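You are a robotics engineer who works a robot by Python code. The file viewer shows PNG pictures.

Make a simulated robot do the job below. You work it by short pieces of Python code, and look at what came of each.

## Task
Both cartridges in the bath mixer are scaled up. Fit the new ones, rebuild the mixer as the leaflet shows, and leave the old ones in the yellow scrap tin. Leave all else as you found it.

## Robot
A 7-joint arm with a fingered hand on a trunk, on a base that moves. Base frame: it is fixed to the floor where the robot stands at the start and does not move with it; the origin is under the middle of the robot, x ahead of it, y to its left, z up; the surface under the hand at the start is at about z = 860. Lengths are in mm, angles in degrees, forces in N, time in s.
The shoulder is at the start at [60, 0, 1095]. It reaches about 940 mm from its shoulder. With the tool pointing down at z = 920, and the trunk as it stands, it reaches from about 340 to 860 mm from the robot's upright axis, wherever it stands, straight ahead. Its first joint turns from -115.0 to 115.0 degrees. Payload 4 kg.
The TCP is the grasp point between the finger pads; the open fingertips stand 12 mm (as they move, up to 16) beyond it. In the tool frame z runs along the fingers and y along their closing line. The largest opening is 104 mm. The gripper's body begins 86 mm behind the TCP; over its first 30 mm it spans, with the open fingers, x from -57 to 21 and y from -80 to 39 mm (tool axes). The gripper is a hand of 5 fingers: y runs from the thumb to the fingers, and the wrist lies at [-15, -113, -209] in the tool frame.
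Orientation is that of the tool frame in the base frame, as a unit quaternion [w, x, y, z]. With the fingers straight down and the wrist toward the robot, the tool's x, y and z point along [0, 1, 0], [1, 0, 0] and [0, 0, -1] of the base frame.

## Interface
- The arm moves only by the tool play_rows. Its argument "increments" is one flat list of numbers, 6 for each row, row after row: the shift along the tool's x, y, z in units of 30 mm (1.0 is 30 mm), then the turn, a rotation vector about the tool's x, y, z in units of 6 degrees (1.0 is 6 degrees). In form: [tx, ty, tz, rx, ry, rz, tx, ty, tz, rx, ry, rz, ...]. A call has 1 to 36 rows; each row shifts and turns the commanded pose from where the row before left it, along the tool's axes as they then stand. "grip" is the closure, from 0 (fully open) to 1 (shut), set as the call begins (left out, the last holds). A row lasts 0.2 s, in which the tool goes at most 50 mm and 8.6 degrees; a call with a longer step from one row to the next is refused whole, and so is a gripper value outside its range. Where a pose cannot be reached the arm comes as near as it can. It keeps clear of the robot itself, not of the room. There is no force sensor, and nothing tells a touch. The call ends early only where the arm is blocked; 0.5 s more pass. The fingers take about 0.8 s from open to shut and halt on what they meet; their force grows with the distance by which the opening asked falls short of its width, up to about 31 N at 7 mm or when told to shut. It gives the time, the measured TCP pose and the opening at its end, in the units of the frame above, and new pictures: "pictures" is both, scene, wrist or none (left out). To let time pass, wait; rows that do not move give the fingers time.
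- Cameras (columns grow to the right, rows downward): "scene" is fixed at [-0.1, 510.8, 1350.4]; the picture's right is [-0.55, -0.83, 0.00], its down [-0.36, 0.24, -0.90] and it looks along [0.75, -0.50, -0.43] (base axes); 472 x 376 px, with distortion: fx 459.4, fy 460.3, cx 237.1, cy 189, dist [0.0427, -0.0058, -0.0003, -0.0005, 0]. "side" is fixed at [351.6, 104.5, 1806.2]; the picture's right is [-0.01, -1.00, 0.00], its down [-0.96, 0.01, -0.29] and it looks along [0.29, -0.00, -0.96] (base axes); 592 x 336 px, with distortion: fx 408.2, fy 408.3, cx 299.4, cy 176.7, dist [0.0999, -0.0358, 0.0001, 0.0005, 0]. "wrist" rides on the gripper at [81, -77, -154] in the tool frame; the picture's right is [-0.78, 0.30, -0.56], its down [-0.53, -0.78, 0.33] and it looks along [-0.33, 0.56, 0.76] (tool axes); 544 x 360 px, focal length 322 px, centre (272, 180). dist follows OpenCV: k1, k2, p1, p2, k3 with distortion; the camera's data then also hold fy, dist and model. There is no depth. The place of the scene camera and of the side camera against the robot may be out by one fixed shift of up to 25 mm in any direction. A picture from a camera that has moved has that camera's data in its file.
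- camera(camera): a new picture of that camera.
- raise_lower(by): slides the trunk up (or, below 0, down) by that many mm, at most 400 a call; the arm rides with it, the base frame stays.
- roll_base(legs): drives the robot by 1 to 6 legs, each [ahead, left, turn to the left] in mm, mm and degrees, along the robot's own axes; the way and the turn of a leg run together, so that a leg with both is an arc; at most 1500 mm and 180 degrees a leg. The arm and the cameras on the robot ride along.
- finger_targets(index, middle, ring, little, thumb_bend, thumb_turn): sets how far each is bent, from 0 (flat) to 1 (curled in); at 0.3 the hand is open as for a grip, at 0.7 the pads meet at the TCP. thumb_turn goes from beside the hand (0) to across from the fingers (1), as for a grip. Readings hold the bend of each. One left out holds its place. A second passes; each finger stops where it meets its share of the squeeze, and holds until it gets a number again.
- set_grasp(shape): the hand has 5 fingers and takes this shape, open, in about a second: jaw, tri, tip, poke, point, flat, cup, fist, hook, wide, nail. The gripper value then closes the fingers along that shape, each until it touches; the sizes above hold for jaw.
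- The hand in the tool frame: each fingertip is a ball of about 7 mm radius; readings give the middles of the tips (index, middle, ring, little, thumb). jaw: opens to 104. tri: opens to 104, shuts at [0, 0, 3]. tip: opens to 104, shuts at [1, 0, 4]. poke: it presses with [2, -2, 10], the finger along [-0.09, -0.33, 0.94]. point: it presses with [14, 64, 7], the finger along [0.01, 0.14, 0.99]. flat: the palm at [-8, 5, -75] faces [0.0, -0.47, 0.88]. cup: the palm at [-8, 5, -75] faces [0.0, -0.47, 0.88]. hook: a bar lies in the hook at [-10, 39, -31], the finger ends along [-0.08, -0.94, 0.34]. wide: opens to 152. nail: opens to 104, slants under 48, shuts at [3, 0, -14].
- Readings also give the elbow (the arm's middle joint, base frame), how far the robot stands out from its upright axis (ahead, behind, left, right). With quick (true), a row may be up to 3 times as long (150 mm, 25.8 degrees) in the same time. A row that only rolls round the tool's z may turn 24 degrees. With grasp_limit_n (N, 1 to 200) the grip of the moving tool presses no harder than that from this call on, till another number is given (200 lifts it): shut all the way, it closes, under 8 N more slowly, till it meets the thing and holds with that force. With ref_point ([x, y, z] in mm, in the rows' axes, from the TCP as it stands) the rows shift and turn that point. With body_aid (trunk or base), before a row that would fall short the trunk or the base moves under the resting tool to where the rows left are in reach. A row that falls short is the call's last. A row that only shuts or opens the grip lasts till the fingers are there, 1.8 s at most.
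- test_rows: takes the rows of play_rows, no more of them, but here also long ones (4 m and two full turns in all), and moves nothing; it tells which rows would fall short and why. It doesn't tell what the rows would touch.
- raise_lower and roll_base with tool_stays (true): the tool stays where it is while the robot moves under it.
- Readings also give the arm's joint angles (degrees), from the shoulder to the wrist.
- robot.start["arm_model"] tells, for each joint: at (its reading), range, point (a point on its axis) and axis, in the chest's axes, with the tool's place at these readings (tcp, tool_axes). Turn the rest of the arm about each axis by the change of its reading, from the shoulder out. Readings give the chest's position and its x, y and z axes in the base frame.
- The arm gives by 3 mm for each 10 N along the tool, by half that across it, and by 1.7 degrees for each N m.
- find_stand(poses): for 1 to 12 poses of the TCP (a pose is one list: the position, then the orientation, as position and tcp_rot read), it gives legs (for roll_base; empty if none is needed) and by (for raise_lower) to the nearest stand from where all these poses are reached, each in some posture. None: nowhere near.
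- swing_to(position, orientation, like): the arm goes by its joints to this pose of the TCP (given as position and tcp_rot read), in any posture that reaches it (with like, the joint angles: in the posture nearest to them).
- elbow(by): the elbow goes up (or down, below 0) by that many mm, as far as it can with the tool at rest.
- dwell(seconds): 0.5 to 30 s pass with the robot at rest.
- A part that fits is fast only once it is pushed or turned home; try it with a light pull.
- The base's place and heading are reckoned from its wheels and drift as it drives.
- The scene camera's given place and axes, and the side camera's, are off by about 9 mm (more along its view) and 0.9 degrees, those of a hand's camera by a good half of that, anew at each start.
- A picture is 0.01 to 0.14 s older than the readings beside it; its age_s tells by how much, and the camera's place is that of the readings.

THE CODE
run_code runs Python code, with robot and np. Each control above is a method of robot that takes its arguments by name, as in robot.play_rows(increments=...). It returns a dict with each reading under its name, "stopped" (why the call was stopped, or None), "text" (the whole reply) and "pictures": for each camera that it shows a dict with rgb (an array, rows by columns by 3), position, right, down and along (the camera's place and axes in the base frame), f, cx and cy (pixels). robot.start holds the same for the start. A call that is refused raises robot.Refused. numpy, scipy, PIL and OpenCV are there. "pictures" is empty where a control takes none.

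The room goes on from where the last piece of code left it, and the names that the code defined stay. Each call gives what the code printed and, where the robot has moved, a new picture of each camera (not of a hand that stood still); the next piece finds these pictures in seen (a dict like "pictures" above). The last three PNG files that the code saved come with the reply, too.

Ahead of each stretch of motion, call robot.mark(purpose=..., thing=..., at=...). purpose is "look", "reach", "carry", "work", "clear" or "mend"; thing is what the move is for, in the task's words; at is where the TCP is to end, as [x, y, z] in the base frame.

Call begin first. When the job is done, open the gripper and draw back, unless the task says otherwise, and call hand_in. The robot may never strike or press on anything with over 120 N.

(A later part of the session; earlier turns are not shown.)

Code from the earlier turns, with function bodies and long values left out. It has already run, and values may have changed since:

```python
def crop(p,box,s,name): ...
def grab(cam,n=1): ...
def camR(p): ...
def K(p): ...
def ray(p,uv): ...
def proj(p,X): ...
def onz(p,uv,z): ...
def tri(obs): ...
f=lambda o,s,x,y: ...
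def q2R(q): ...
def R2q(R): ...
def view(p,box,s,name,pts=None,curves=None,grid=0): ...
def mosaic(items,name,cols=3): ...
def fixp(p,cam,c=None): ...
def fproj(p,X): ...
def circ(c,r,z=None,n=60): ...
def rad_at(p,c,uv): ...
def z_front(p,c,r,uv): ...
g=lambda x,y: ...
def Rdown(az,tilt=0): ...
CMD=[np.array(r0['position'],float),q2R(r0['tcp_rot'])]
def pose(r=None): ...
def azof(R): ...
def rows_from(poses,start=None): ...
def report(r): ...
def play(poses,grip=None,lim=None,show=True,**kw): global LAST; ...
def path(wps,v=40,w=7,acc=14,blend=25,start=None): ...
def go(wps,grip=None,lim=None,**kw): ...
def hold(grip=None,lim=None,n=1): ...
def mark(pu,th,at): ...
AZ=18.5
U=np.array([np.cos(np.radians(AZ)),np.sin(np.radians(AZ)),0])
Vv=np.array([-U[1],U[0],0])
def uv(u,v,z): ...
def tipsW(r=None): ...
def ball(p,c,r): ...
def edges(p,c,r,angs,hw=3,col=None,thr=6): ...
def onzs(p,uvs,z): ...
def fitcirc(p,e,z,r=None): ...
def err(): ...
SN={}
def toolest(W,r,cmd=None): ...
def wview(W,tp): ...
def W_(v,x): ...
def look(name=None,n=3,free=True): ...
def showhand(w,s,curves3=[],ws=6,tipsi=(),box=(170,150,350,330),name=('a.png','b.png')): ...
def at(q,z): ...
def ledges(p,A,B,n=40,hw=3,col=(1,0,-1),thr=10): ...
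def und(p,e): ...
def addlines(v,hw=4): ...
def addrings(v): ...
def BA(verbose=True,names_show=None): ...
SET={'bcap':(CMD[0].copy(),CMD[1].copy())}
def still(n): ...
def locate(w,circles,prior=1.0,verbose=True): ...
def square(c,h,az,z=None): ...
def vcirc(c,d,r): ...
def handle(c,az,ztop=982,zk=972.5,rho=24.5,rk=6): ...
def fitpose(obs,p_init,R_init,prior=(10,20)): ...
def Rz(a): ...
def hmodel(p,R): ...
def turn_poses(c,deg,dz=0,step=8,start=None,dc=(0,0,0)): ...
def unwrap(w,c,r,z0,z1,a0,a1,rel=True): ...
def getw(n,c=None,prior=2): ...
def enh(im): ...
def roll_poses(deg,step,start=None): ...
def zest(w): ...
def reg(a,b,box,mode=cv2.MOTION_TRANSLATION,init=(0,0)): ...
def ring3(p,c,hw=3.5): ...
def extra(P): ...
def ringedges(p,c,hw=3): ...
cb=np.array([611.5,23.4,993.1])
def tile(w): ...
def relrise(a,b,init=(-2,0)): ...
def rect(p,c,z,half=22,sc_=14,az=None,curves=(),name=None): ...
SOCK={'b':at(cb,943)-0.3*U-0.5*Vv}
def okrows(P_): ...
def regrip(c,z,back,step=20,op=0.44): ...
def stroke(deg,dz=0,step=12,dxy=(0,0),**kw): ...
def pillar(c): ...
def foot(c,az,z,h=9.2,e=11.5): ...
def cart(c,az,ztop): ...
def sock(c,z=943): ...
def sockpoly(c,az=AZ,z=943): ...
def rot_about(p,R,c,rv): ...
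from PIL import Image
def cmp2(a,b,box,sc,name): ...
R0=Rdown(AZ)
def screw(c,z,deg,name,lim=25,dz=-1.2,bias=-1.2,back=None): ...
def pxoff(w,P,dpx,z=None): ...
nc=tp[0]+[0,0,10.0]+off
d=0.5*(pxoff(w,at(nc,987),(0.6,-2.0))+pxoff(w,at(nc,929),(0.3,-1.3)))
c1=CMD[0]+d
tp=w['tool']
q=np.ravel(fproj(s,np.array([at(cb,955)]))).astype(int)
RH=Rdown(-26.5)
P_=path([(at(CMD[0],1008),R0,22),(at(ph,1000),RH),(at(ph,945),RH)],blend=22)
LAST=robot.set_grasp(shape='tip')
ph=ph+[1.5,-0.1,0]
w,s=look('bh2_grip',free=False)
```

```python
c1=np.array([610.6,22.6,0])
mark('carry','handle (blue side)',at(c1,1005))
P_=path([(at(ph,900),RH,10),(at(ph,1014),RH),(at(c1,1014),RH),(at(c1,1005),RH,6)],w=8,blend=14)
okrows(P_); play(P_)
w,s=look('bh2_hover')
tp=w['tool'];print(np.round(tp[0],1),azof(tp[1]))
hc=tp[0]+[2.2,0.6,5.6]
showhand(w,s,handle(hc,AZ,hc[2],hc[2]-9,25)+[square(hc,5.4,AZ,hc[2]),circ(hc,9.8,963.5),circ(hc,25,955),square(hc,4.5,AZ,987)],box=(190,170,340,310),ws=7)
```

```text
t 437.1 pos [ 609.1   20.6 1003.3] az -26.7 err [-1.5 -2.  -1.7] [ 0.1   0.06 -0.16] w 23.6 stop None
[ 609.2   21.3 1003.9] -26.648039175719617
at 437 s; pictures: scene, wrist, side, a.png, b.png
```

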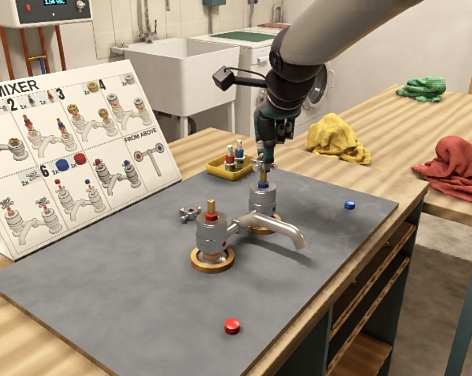

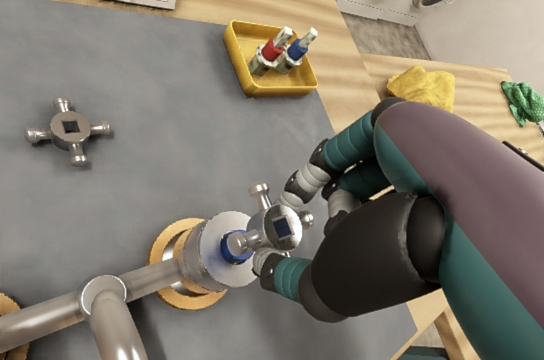

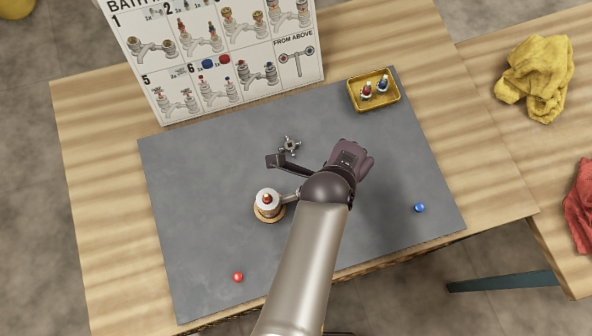

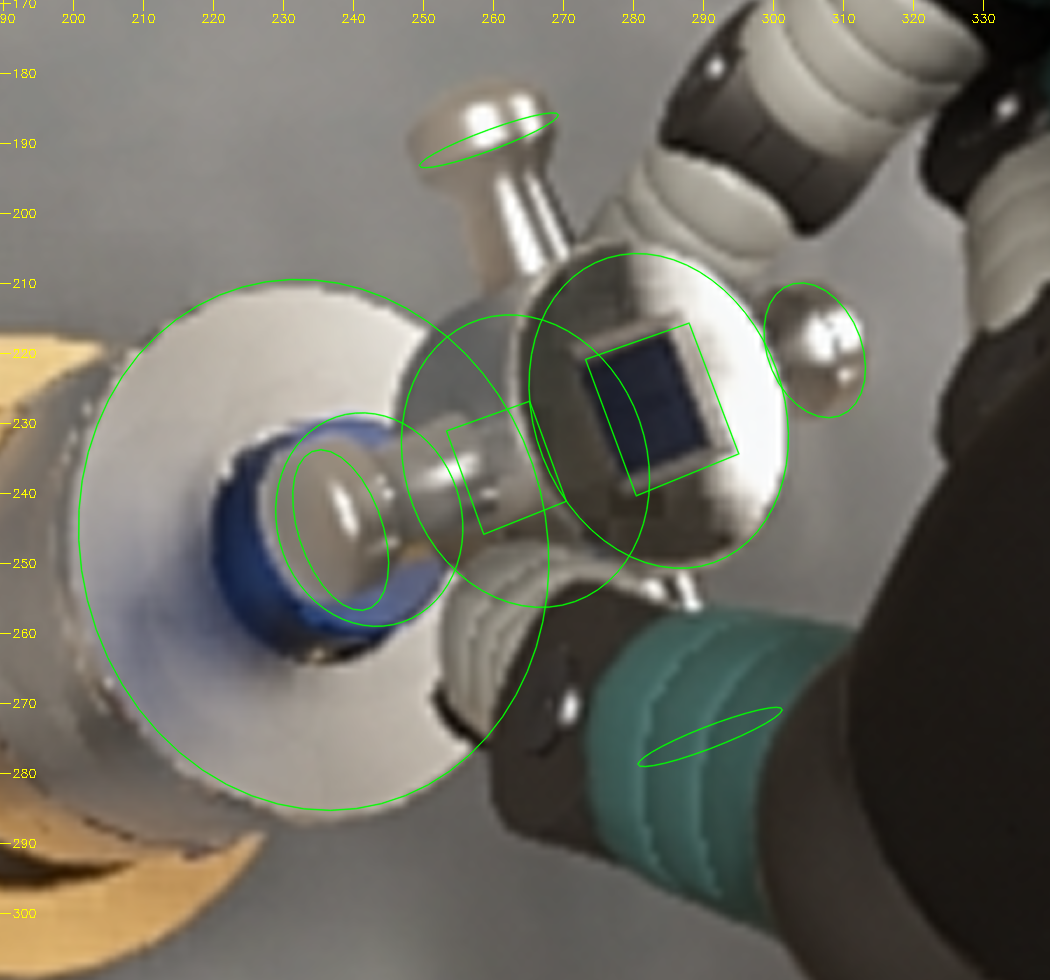

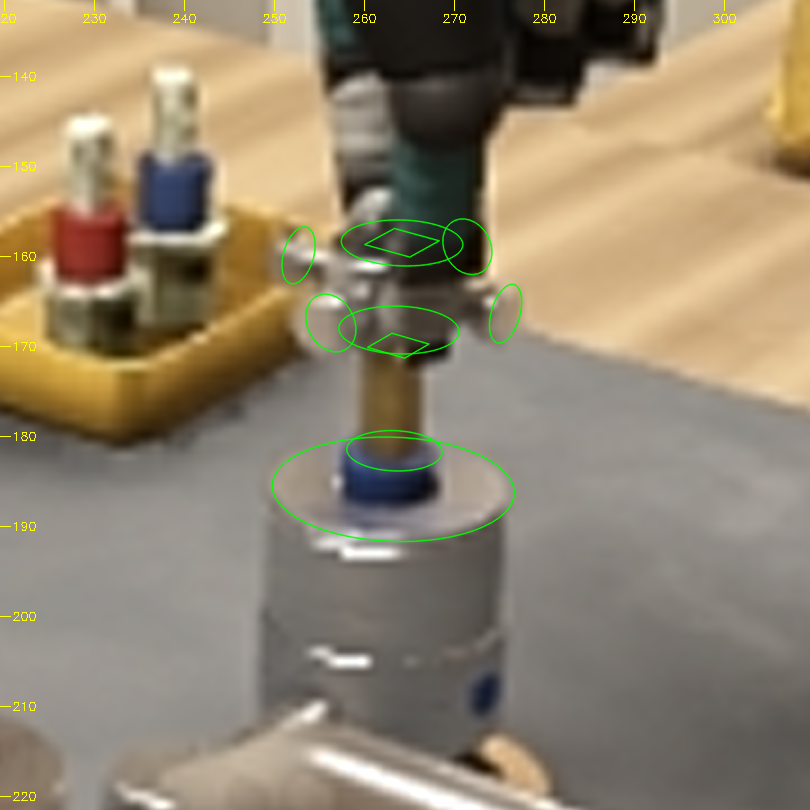

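```python
wb=fixp(SN['bs2_rel'][0],'wrist'); wr=fixp(SN['rs2_rel'][0],'wrist')
a=rect(wb,SOCK['b'],986.5,half=12,sc_=20,curves=[square(SOCK['b'],4.5,AZ,986.5)])
b=rect(wr,SOCK['r'],986.5,half=12,sc_=20,curves=[square(SOCK['r'],4.5,AZ,986.5)])
c=rect(w,hc,hc[2],half=12,sc_=20,curves=[square(hc,5.4,AZ,hc[2])])
Image.fromarray(np.hstack([a,b,c])).save('a.png')
rect(w,hc,hc[2]-9,half=34,sc_=14,name='c.png',curves=[circ(hc,12.7,hc[2]-9)]);
```

```text
at 437 s; pictures: a.png, c.png
```

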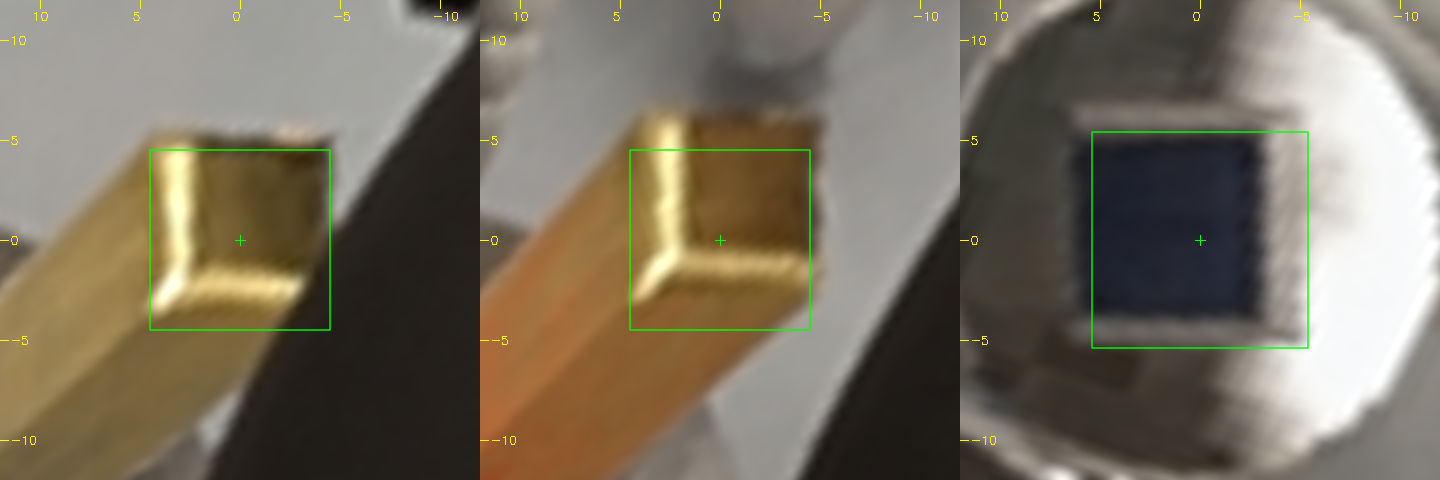

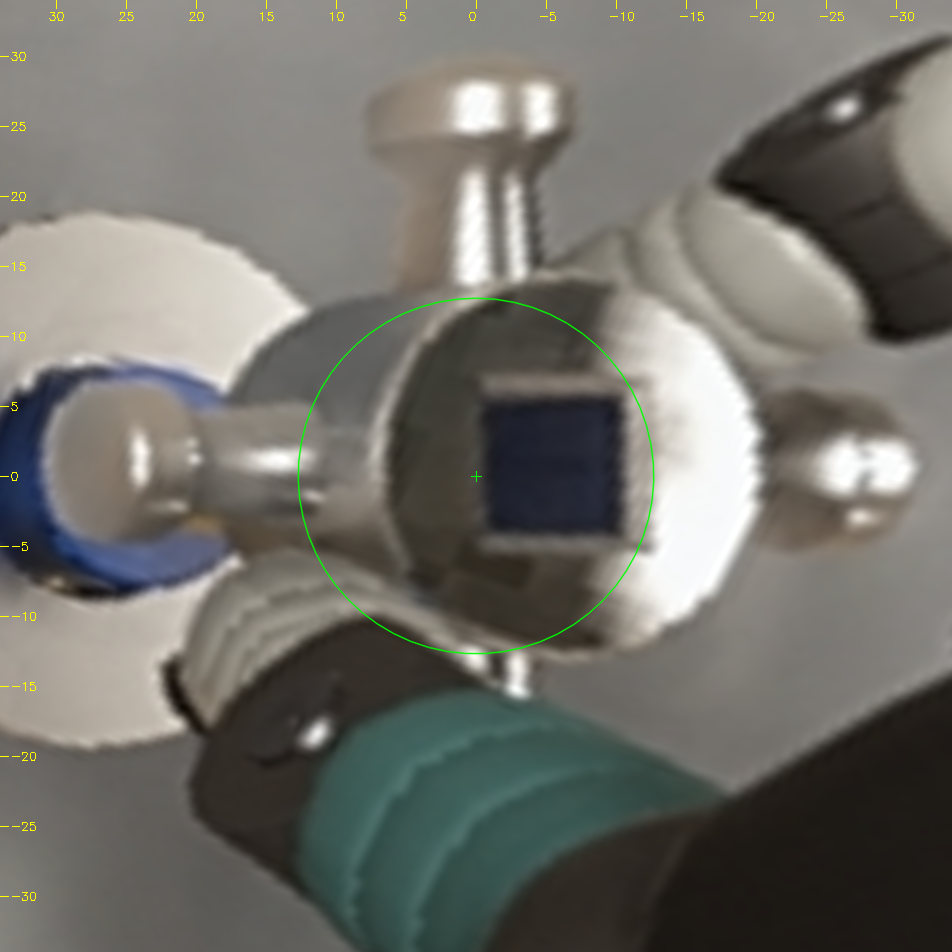

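```python
off=0.85*U+0.6*Vv; po=pxoff(w,at(hc,960),(-0.6,1.0)); d=po-off; print(off,po,d)
c1=CMD[0]+d
mark('carry','handle (blue side)',at(c1,995))
go([(at(c1,1003),None,2),(at(c1,995),None,2.5)],blend=1)
w,s=look('bh2_in1',free=False)
tp=w['tool'];print(np.round(tp[0],1))
hc=tp[0]+[2.2,0.6,5.6]+off
showhand(w,s,handle(hc,AZ,hc[2],hc[2]-9,25)+[square(hc,5.6,AZ,hc[2]),circ(hc,9.8,963.5),circ(hc,25,955),square(hc,4.5,AZ,987)],box=(190,170,340,310),ws=7)
```

```text
[0.62 0.84 0.  ] [-0.65  0.49  0.  ] [-1.27 -0.35  0.  ]
t 438.4 pos [609.2  22.1 994.1] az -26.7 err [-0.13 -0.15 -0.9 ] [ 0.1   0.06 -0.16] w 23.6 stop None
[607.9  21.9 994.7]
at 438 s; pictures: scene, wrist, side, a.png, b.png
```

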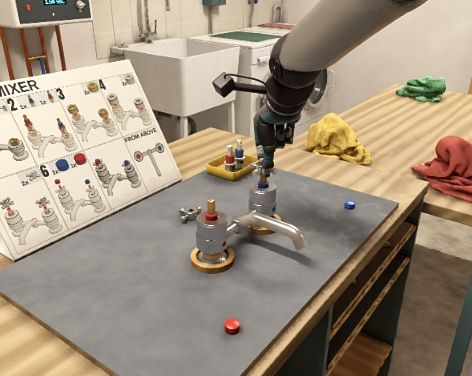

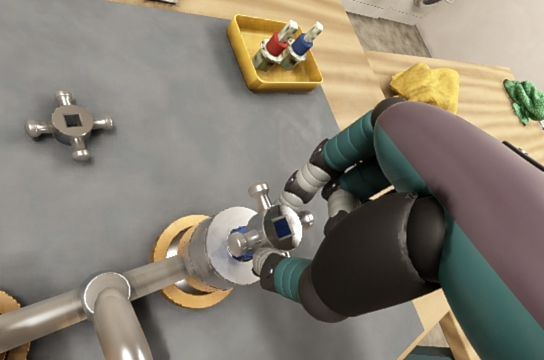

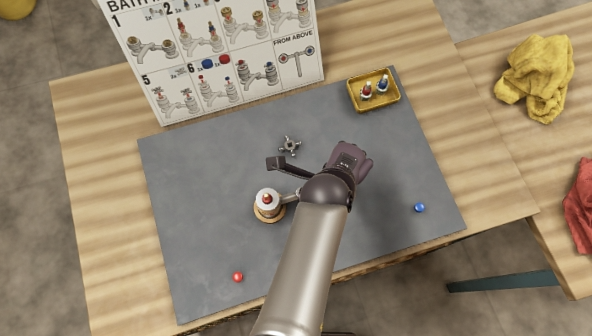

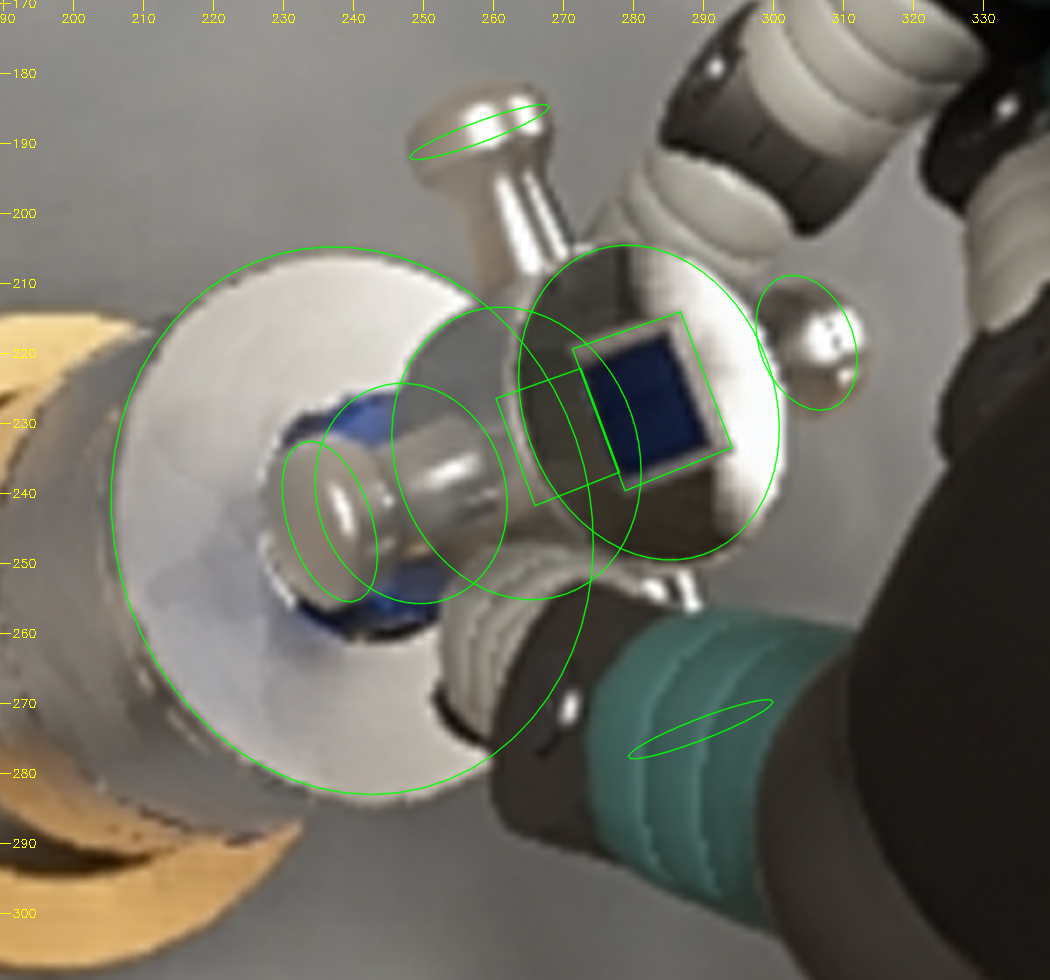

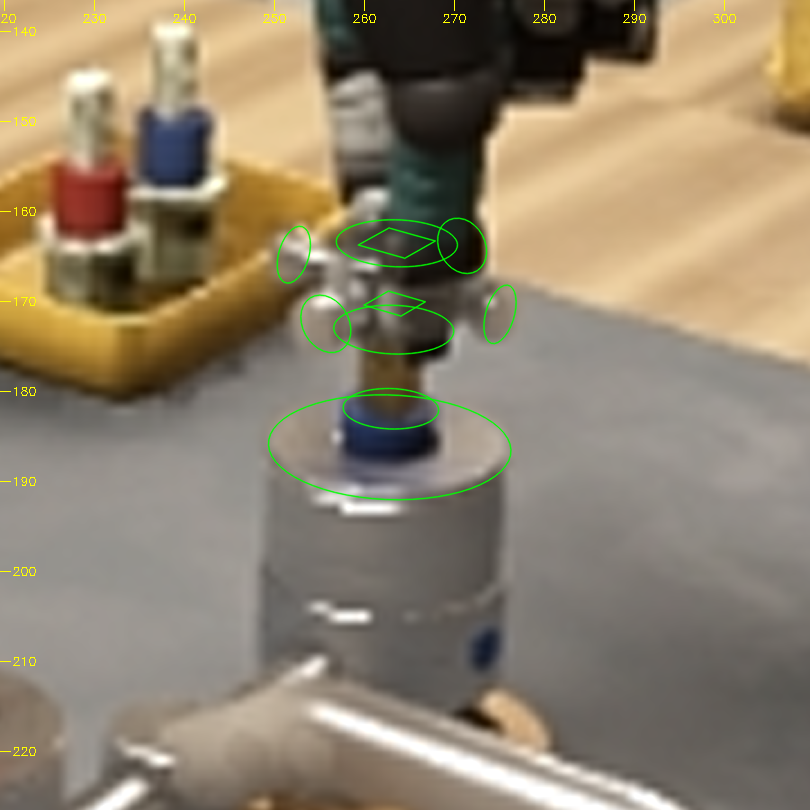

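```python
mark('work','handle (blue side)',at(c1,975.5))
go([(at(c1,980),None,4),(at(c1,973.5),None,2)],blend=1)
w,s=look('bh2_in2',free=False)
tp=w['tool'];print(np.round(tp[0],1),LAST['fingertips'])
cmp2(SN['bh_grip'][0],w,(200,160,360,320),4,'a.png')
q=np.ravel(fproj(s,np.array([at(cb,970)]))).astype(int)
cmp2(SN['bh_grip'][1],s,(q[0]-25,q[1]-25,q[0]+25,q[1]+30),12,'b.png')
```

```text
t 440.1 pos [608.   23.3 974.9] az -26.8 err [-1.33  1.05  1.4 ] [ 0.06 -0.1  -0.32] w 24.1 stop None
[607.6  22.3 974.8] [[1.6, 18.9, 4.2], [-7.1, -2.3, -59.2], [-24.5, -5.3, -66.3], [-37.5, -6.2, -71.2], [0.7, -16.7, 3.0]]
at 440 s; pictures: scene, wrist, side, a.png, b.png
```

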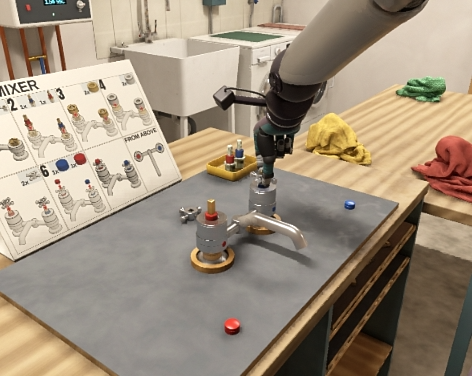

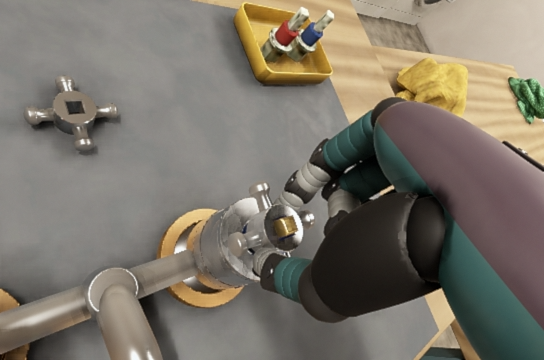

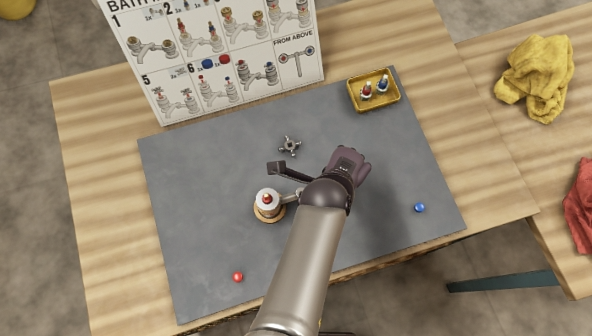

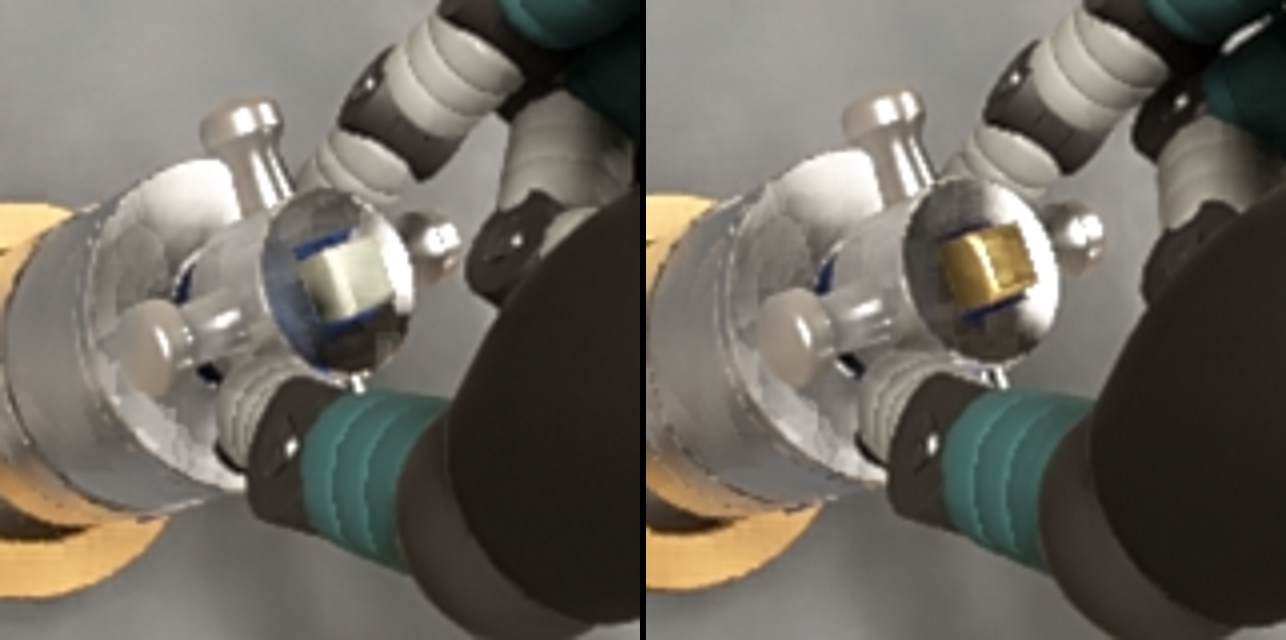

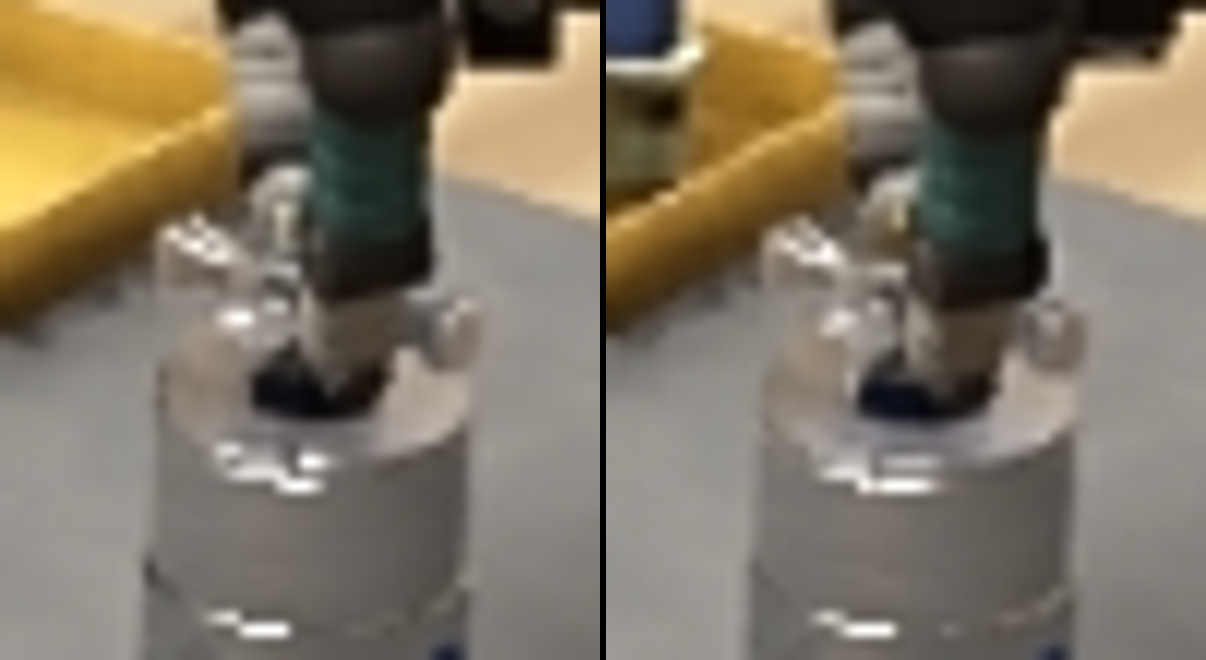

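```python
ph=SET['rhandle'][0].copy()
a=rect(w,ph,889.7,half=36,sc_=9,curves=[circ(ph,12.7,889.7),square(ph,5.6,AZ,889.7)])
b=rect(w,ph,880.7,half=36,sc_=9,curves=[square(ph,25,AZ,880.7)])
Image.fromarray(np.hstack([a,b])).save('a.png')
```

```text
at 440 s; pictures: a.png
```

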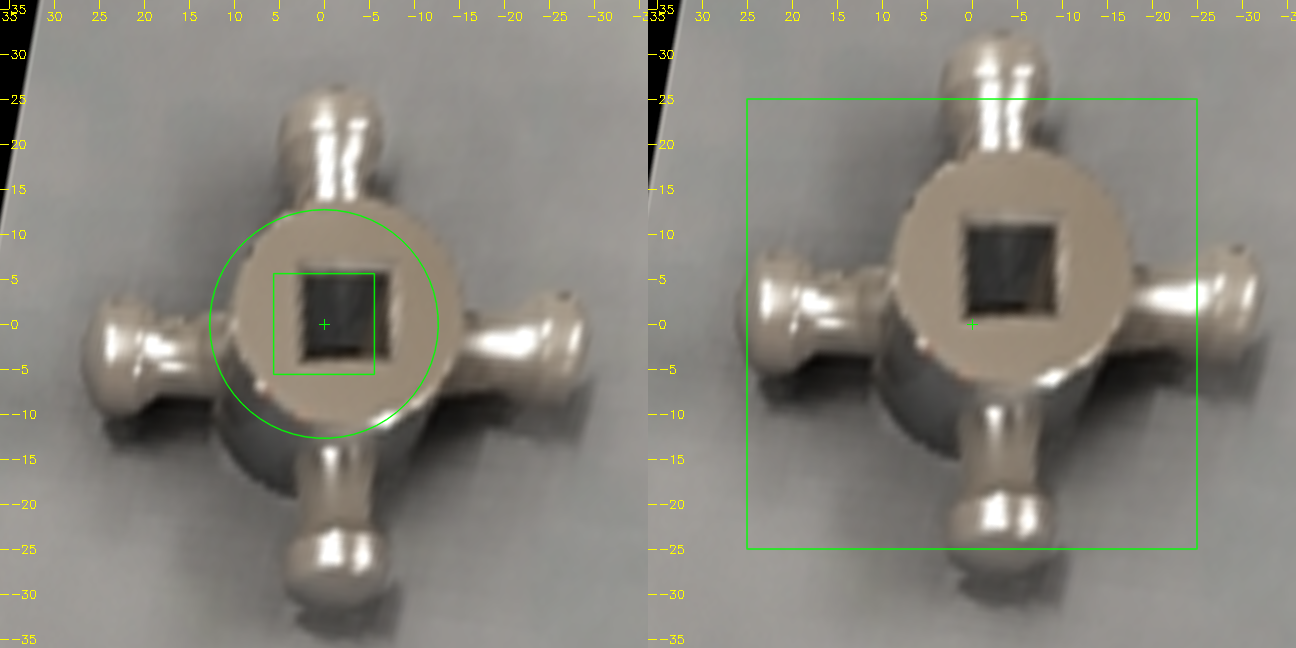

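```python
mark('clear','handle (blue side)',at(CMD[0],1010))
play([(at(CMD[0],976),CMD[1])]*3,grip=0.58)
w,s=look('bh2_rel',free=False)
ph=np.array([710.4,121.6,0]); RH2=Rdown(-25.8)
mark('reach','handle (red side)',at(ph,903))
P_=path([(at(CMD[0],1012),RH,18),(at(ph,1005),RH2),(at(ph,903),RH2)],blend=16)
okrows(P_); play(P_)
w,s=look('rh2_pre')
print(np.round(w['tool'][0],1))
cmp2(SN['bh_pre'][0],SN['bh2_rel'][0],(200,160,360,320),4,'b.png')
hc=np.array([711.6,122.4,889.7])
rect(w,hc,889.7,half=34,sc_=14,name='c.png',curves=[circ(hc,12.7,889.7),square(hc,5.6,AZ,889.7)]);
```

```text
t 441.3 pos [609.2  21.6 974.9] az -26.7 err [-0.13 -0.65 -1.1 ] [ 0.1   0.06 -0.16] w 44.1 stop None
t 443.9 pos [711.4 121.  902.5] az -26.2 err [ 1.  -0.6 -0.5] [ 0.19  0.12 -0.44] w 44.0 stop None
[710.6 121.6 902.6]
at 444 s; pictures: scene, wrist, side, b.png, c.png
```

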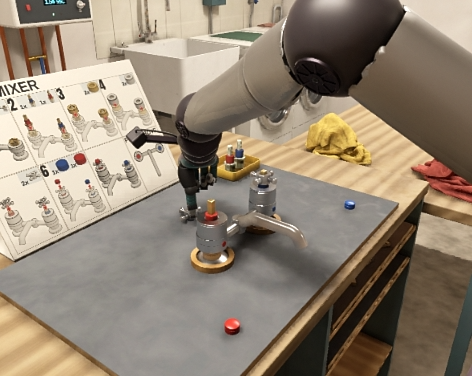

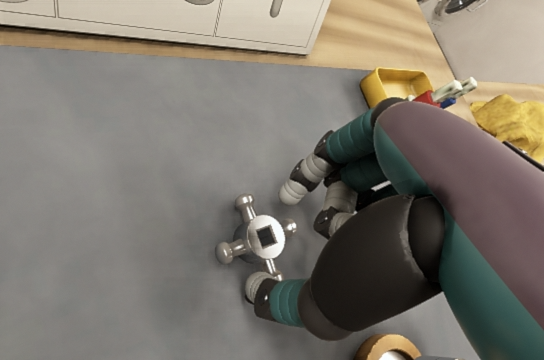

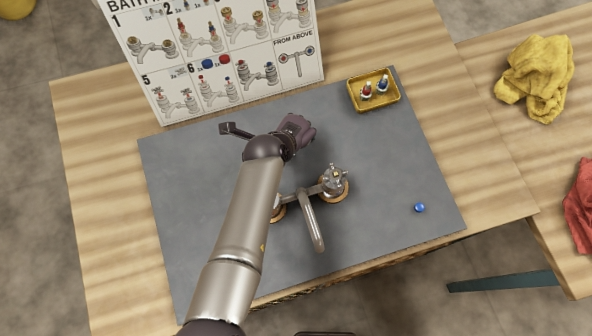

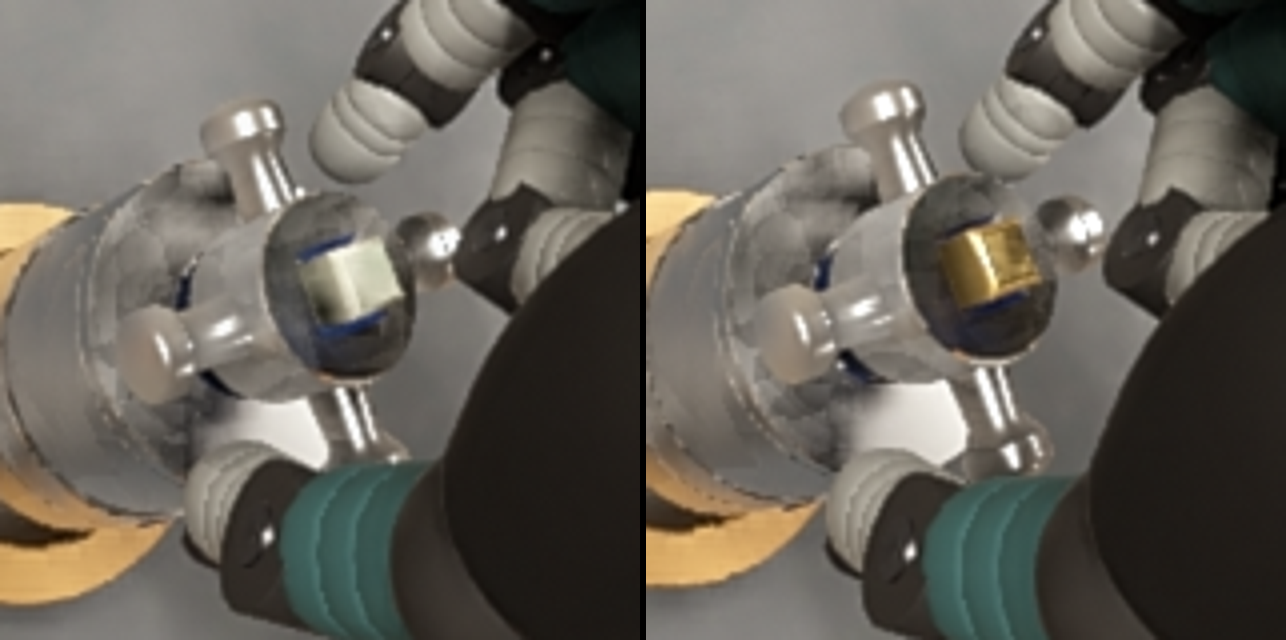

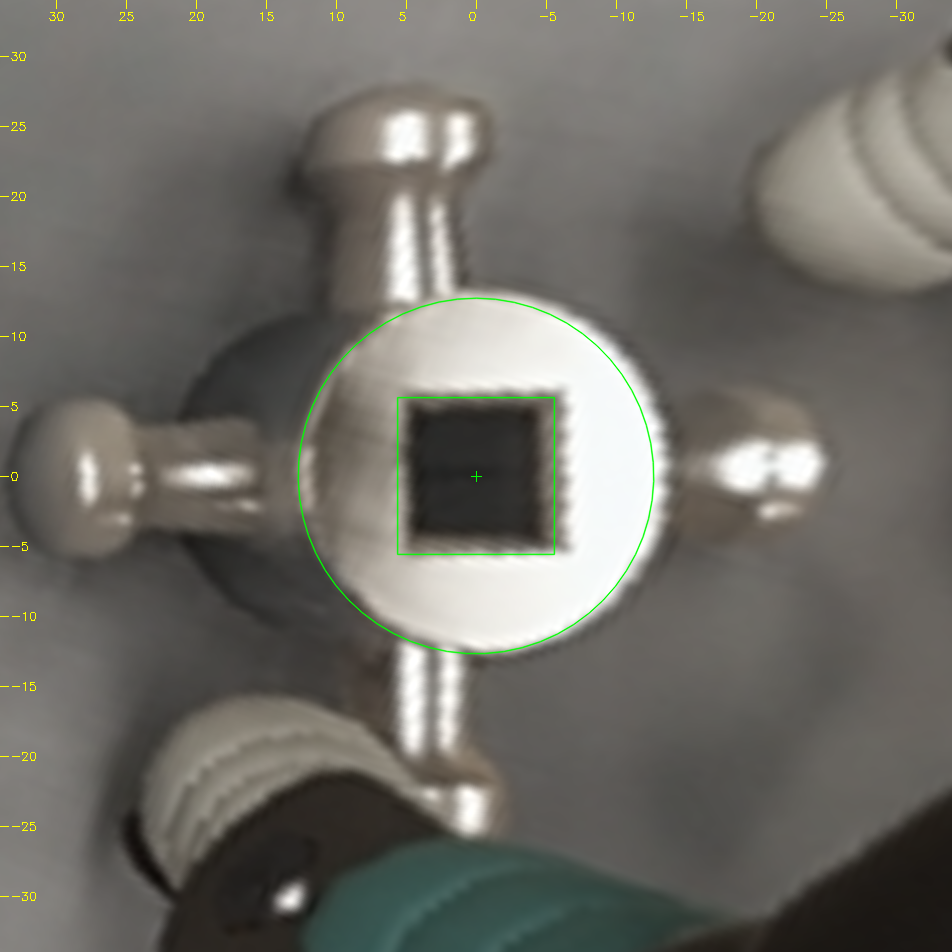

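```python
ph=ph+[-0.6,-0.6,0]
mark('reach','handle (red side)',at(ph,885))
go([(at(ph,885.3),RH2,9)])
hold(grip=1,lim=12)
w,s=look('rh2_grip',free=False)
print(LAST['width'],LAST['fingertips'],np.round(w['tool'][0],1))
cmp2(SN['bh2_grip'][0],w,(200,160,360,320),4,'c.png')
assert 17<LAST['width']<27
c1=at(SOCK['r'],0)-[2.4,1.0,0]+[0.8,0.0,0]
mark('carry','handle (red side)',at(c1,1005))
P_=path([(at(ph,900),RH2,10),(at(ph,1014),RH2),(at(c1,1014),RH),(at(c1,1005),RH,6)],w=8,blend=14)
okrows(P_); play(P_)
w,s=look('rh2_hover')
tp=w['tool'];print(np.round(tp[0],1),azof(tp[1]))
hc=tp[0]+[2.2,0.6,5.2]
showhand(w,s,handle(hc,AZ,hc[2],hc[2]-9,25)+[square(hc,5.6,AZ,hc[2]),circ(hc,9.8,963.5),circ(hc,25,955),square(hc,4.5,AZ,987)],box=(190,170,340,310),ws=7)
```

```text
t 444.8 pos [709.8 121.7 884.4] az -26.2 err [ 0.   0.7 -0.9] [ 0.19  0.12 -0.44] w 43.9 stop None
t 446.9 pos [710.3 121.2 884.5] az -26.2 err [ 0.5  0.2 -0.8] [ 0.1   0.06 -0.44] w 21.4 stop None
21.4 [[-0.7, 17.9, 3.9], [-9.1, -3.9, -53.2], [-25.2, -6.9, -61.1], [-36.6, -7.7, -67.0], [-0.1, -17.1, 3.5]] [708.8 120.9 884.5]
t 449.8 pos [ 560.8  165.1 1004.3] az -26.8 err [-1.36  0.37 -0.7 ] [-0.04 -0.16 -0.32] w 20.9 stop None
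[ 560.9  164.7 1004.2] -26.728267781867626
at 450 s; pictures: scene, wrist, side, c.png, a.png, b.png
```

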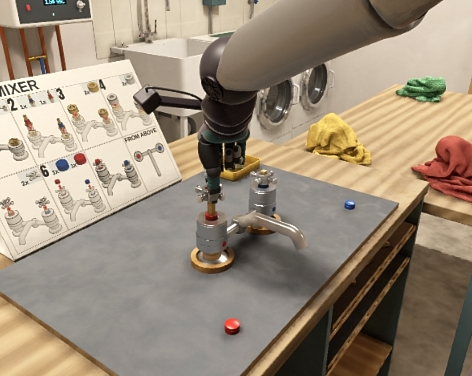

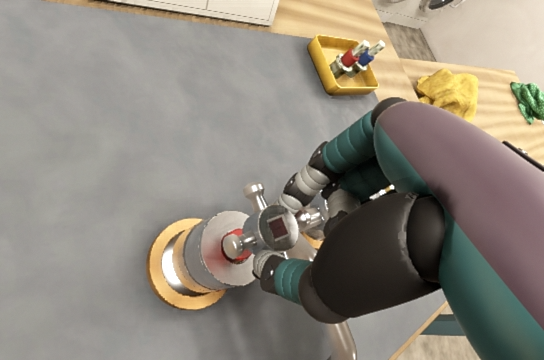

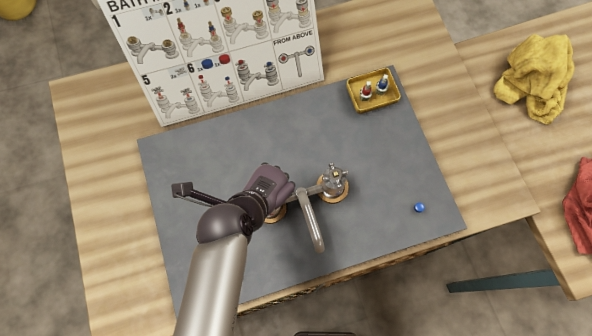

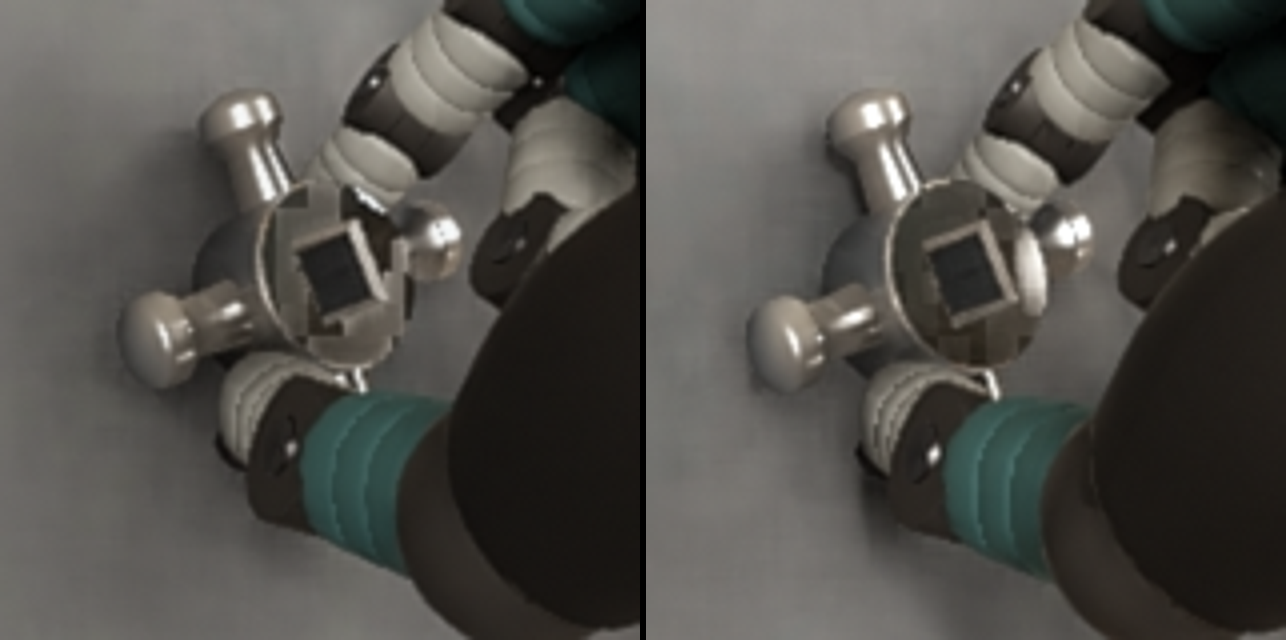

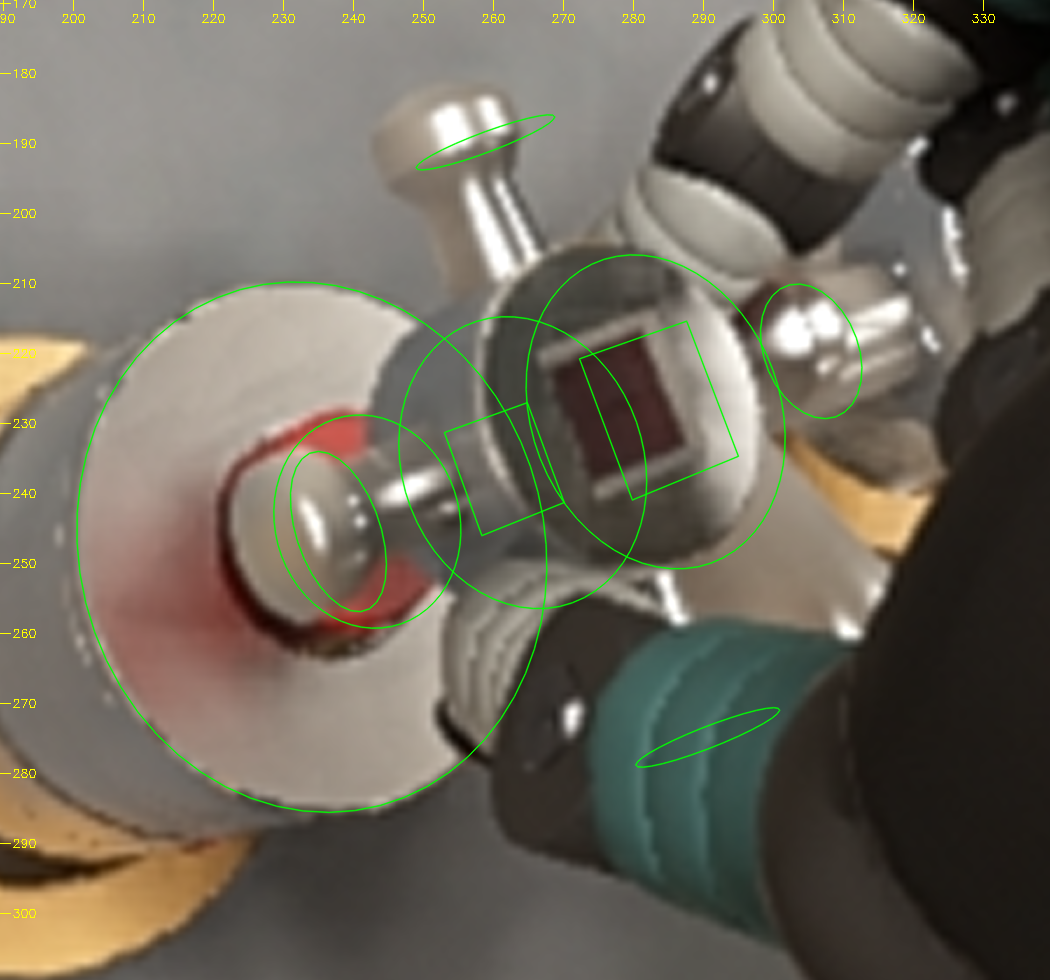

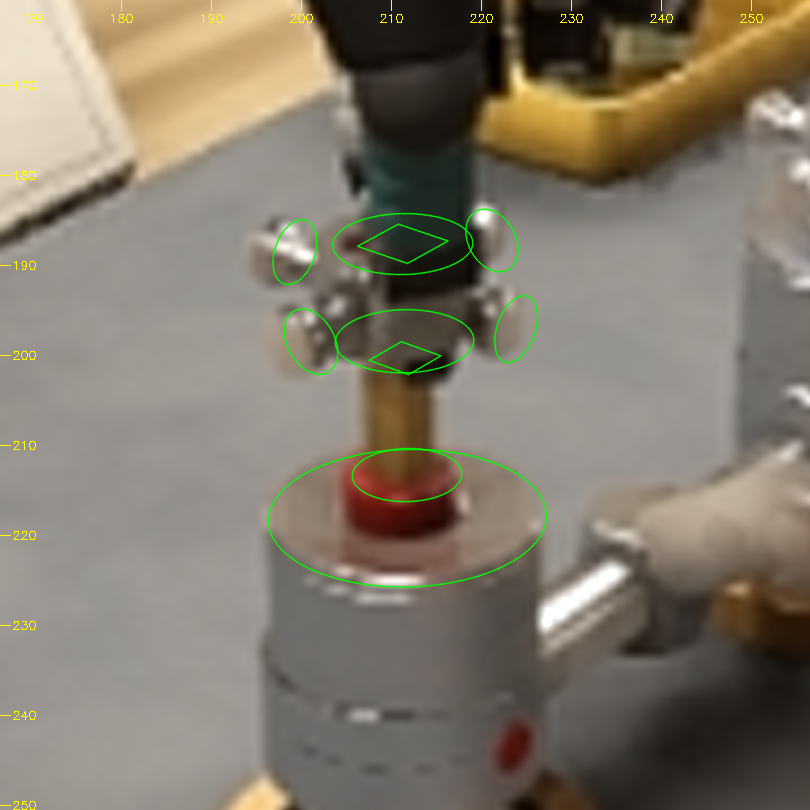

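```python
off=pxoff(w,hc,(-4.8,-0.8)); po=pxoff(w,at(hc,960),(-0.2,-0.2)); d=po-off; print(off,po,d)
a=rect(w,hc+off,hc[2],half=14,sc_=20,curves=[square(hc+off,5.6,AZ,hc[2]),circ(hc+off,12.7,hc[2])])
c1=CMD[0]+d
mark('carry','handle (red side)',at(c1,1002))
go([(at(c1,1002),None,3)])
w,s=look('rh2_h2')
tp=w['tool'];print(np.round(tp[0],1))
hc=tp[0]+[2.2,0.6,5.2]+off
showhand(w,s,handle(hc,AZ,hc[2],hc[2]-9,25)+[square(hc,5.6,AZ,hc[2]),circ(hc,9.8,963.5),circ(hc,25,955),square(hc,4.5,AZ,987)],box=(190,170,340,310),ws=7)
Image.fromarray(a).save('c.png')
```

```text
[0.32 3.13 0.  ] [0.13 0.14 0.  ] [-0.19 -2.99  0.  ]
t 450.6 pos [ 561.7  162.4 1001.5] az -26.8 err [-0.28  0.66 -0.5 ] [ 0.12 -0.19 -0.32] w 20.9 stop None
[ 561.   161.8 1001.4]
at 451 s; pictures: scene, wrist, side, a.png, b.png, c.png
```

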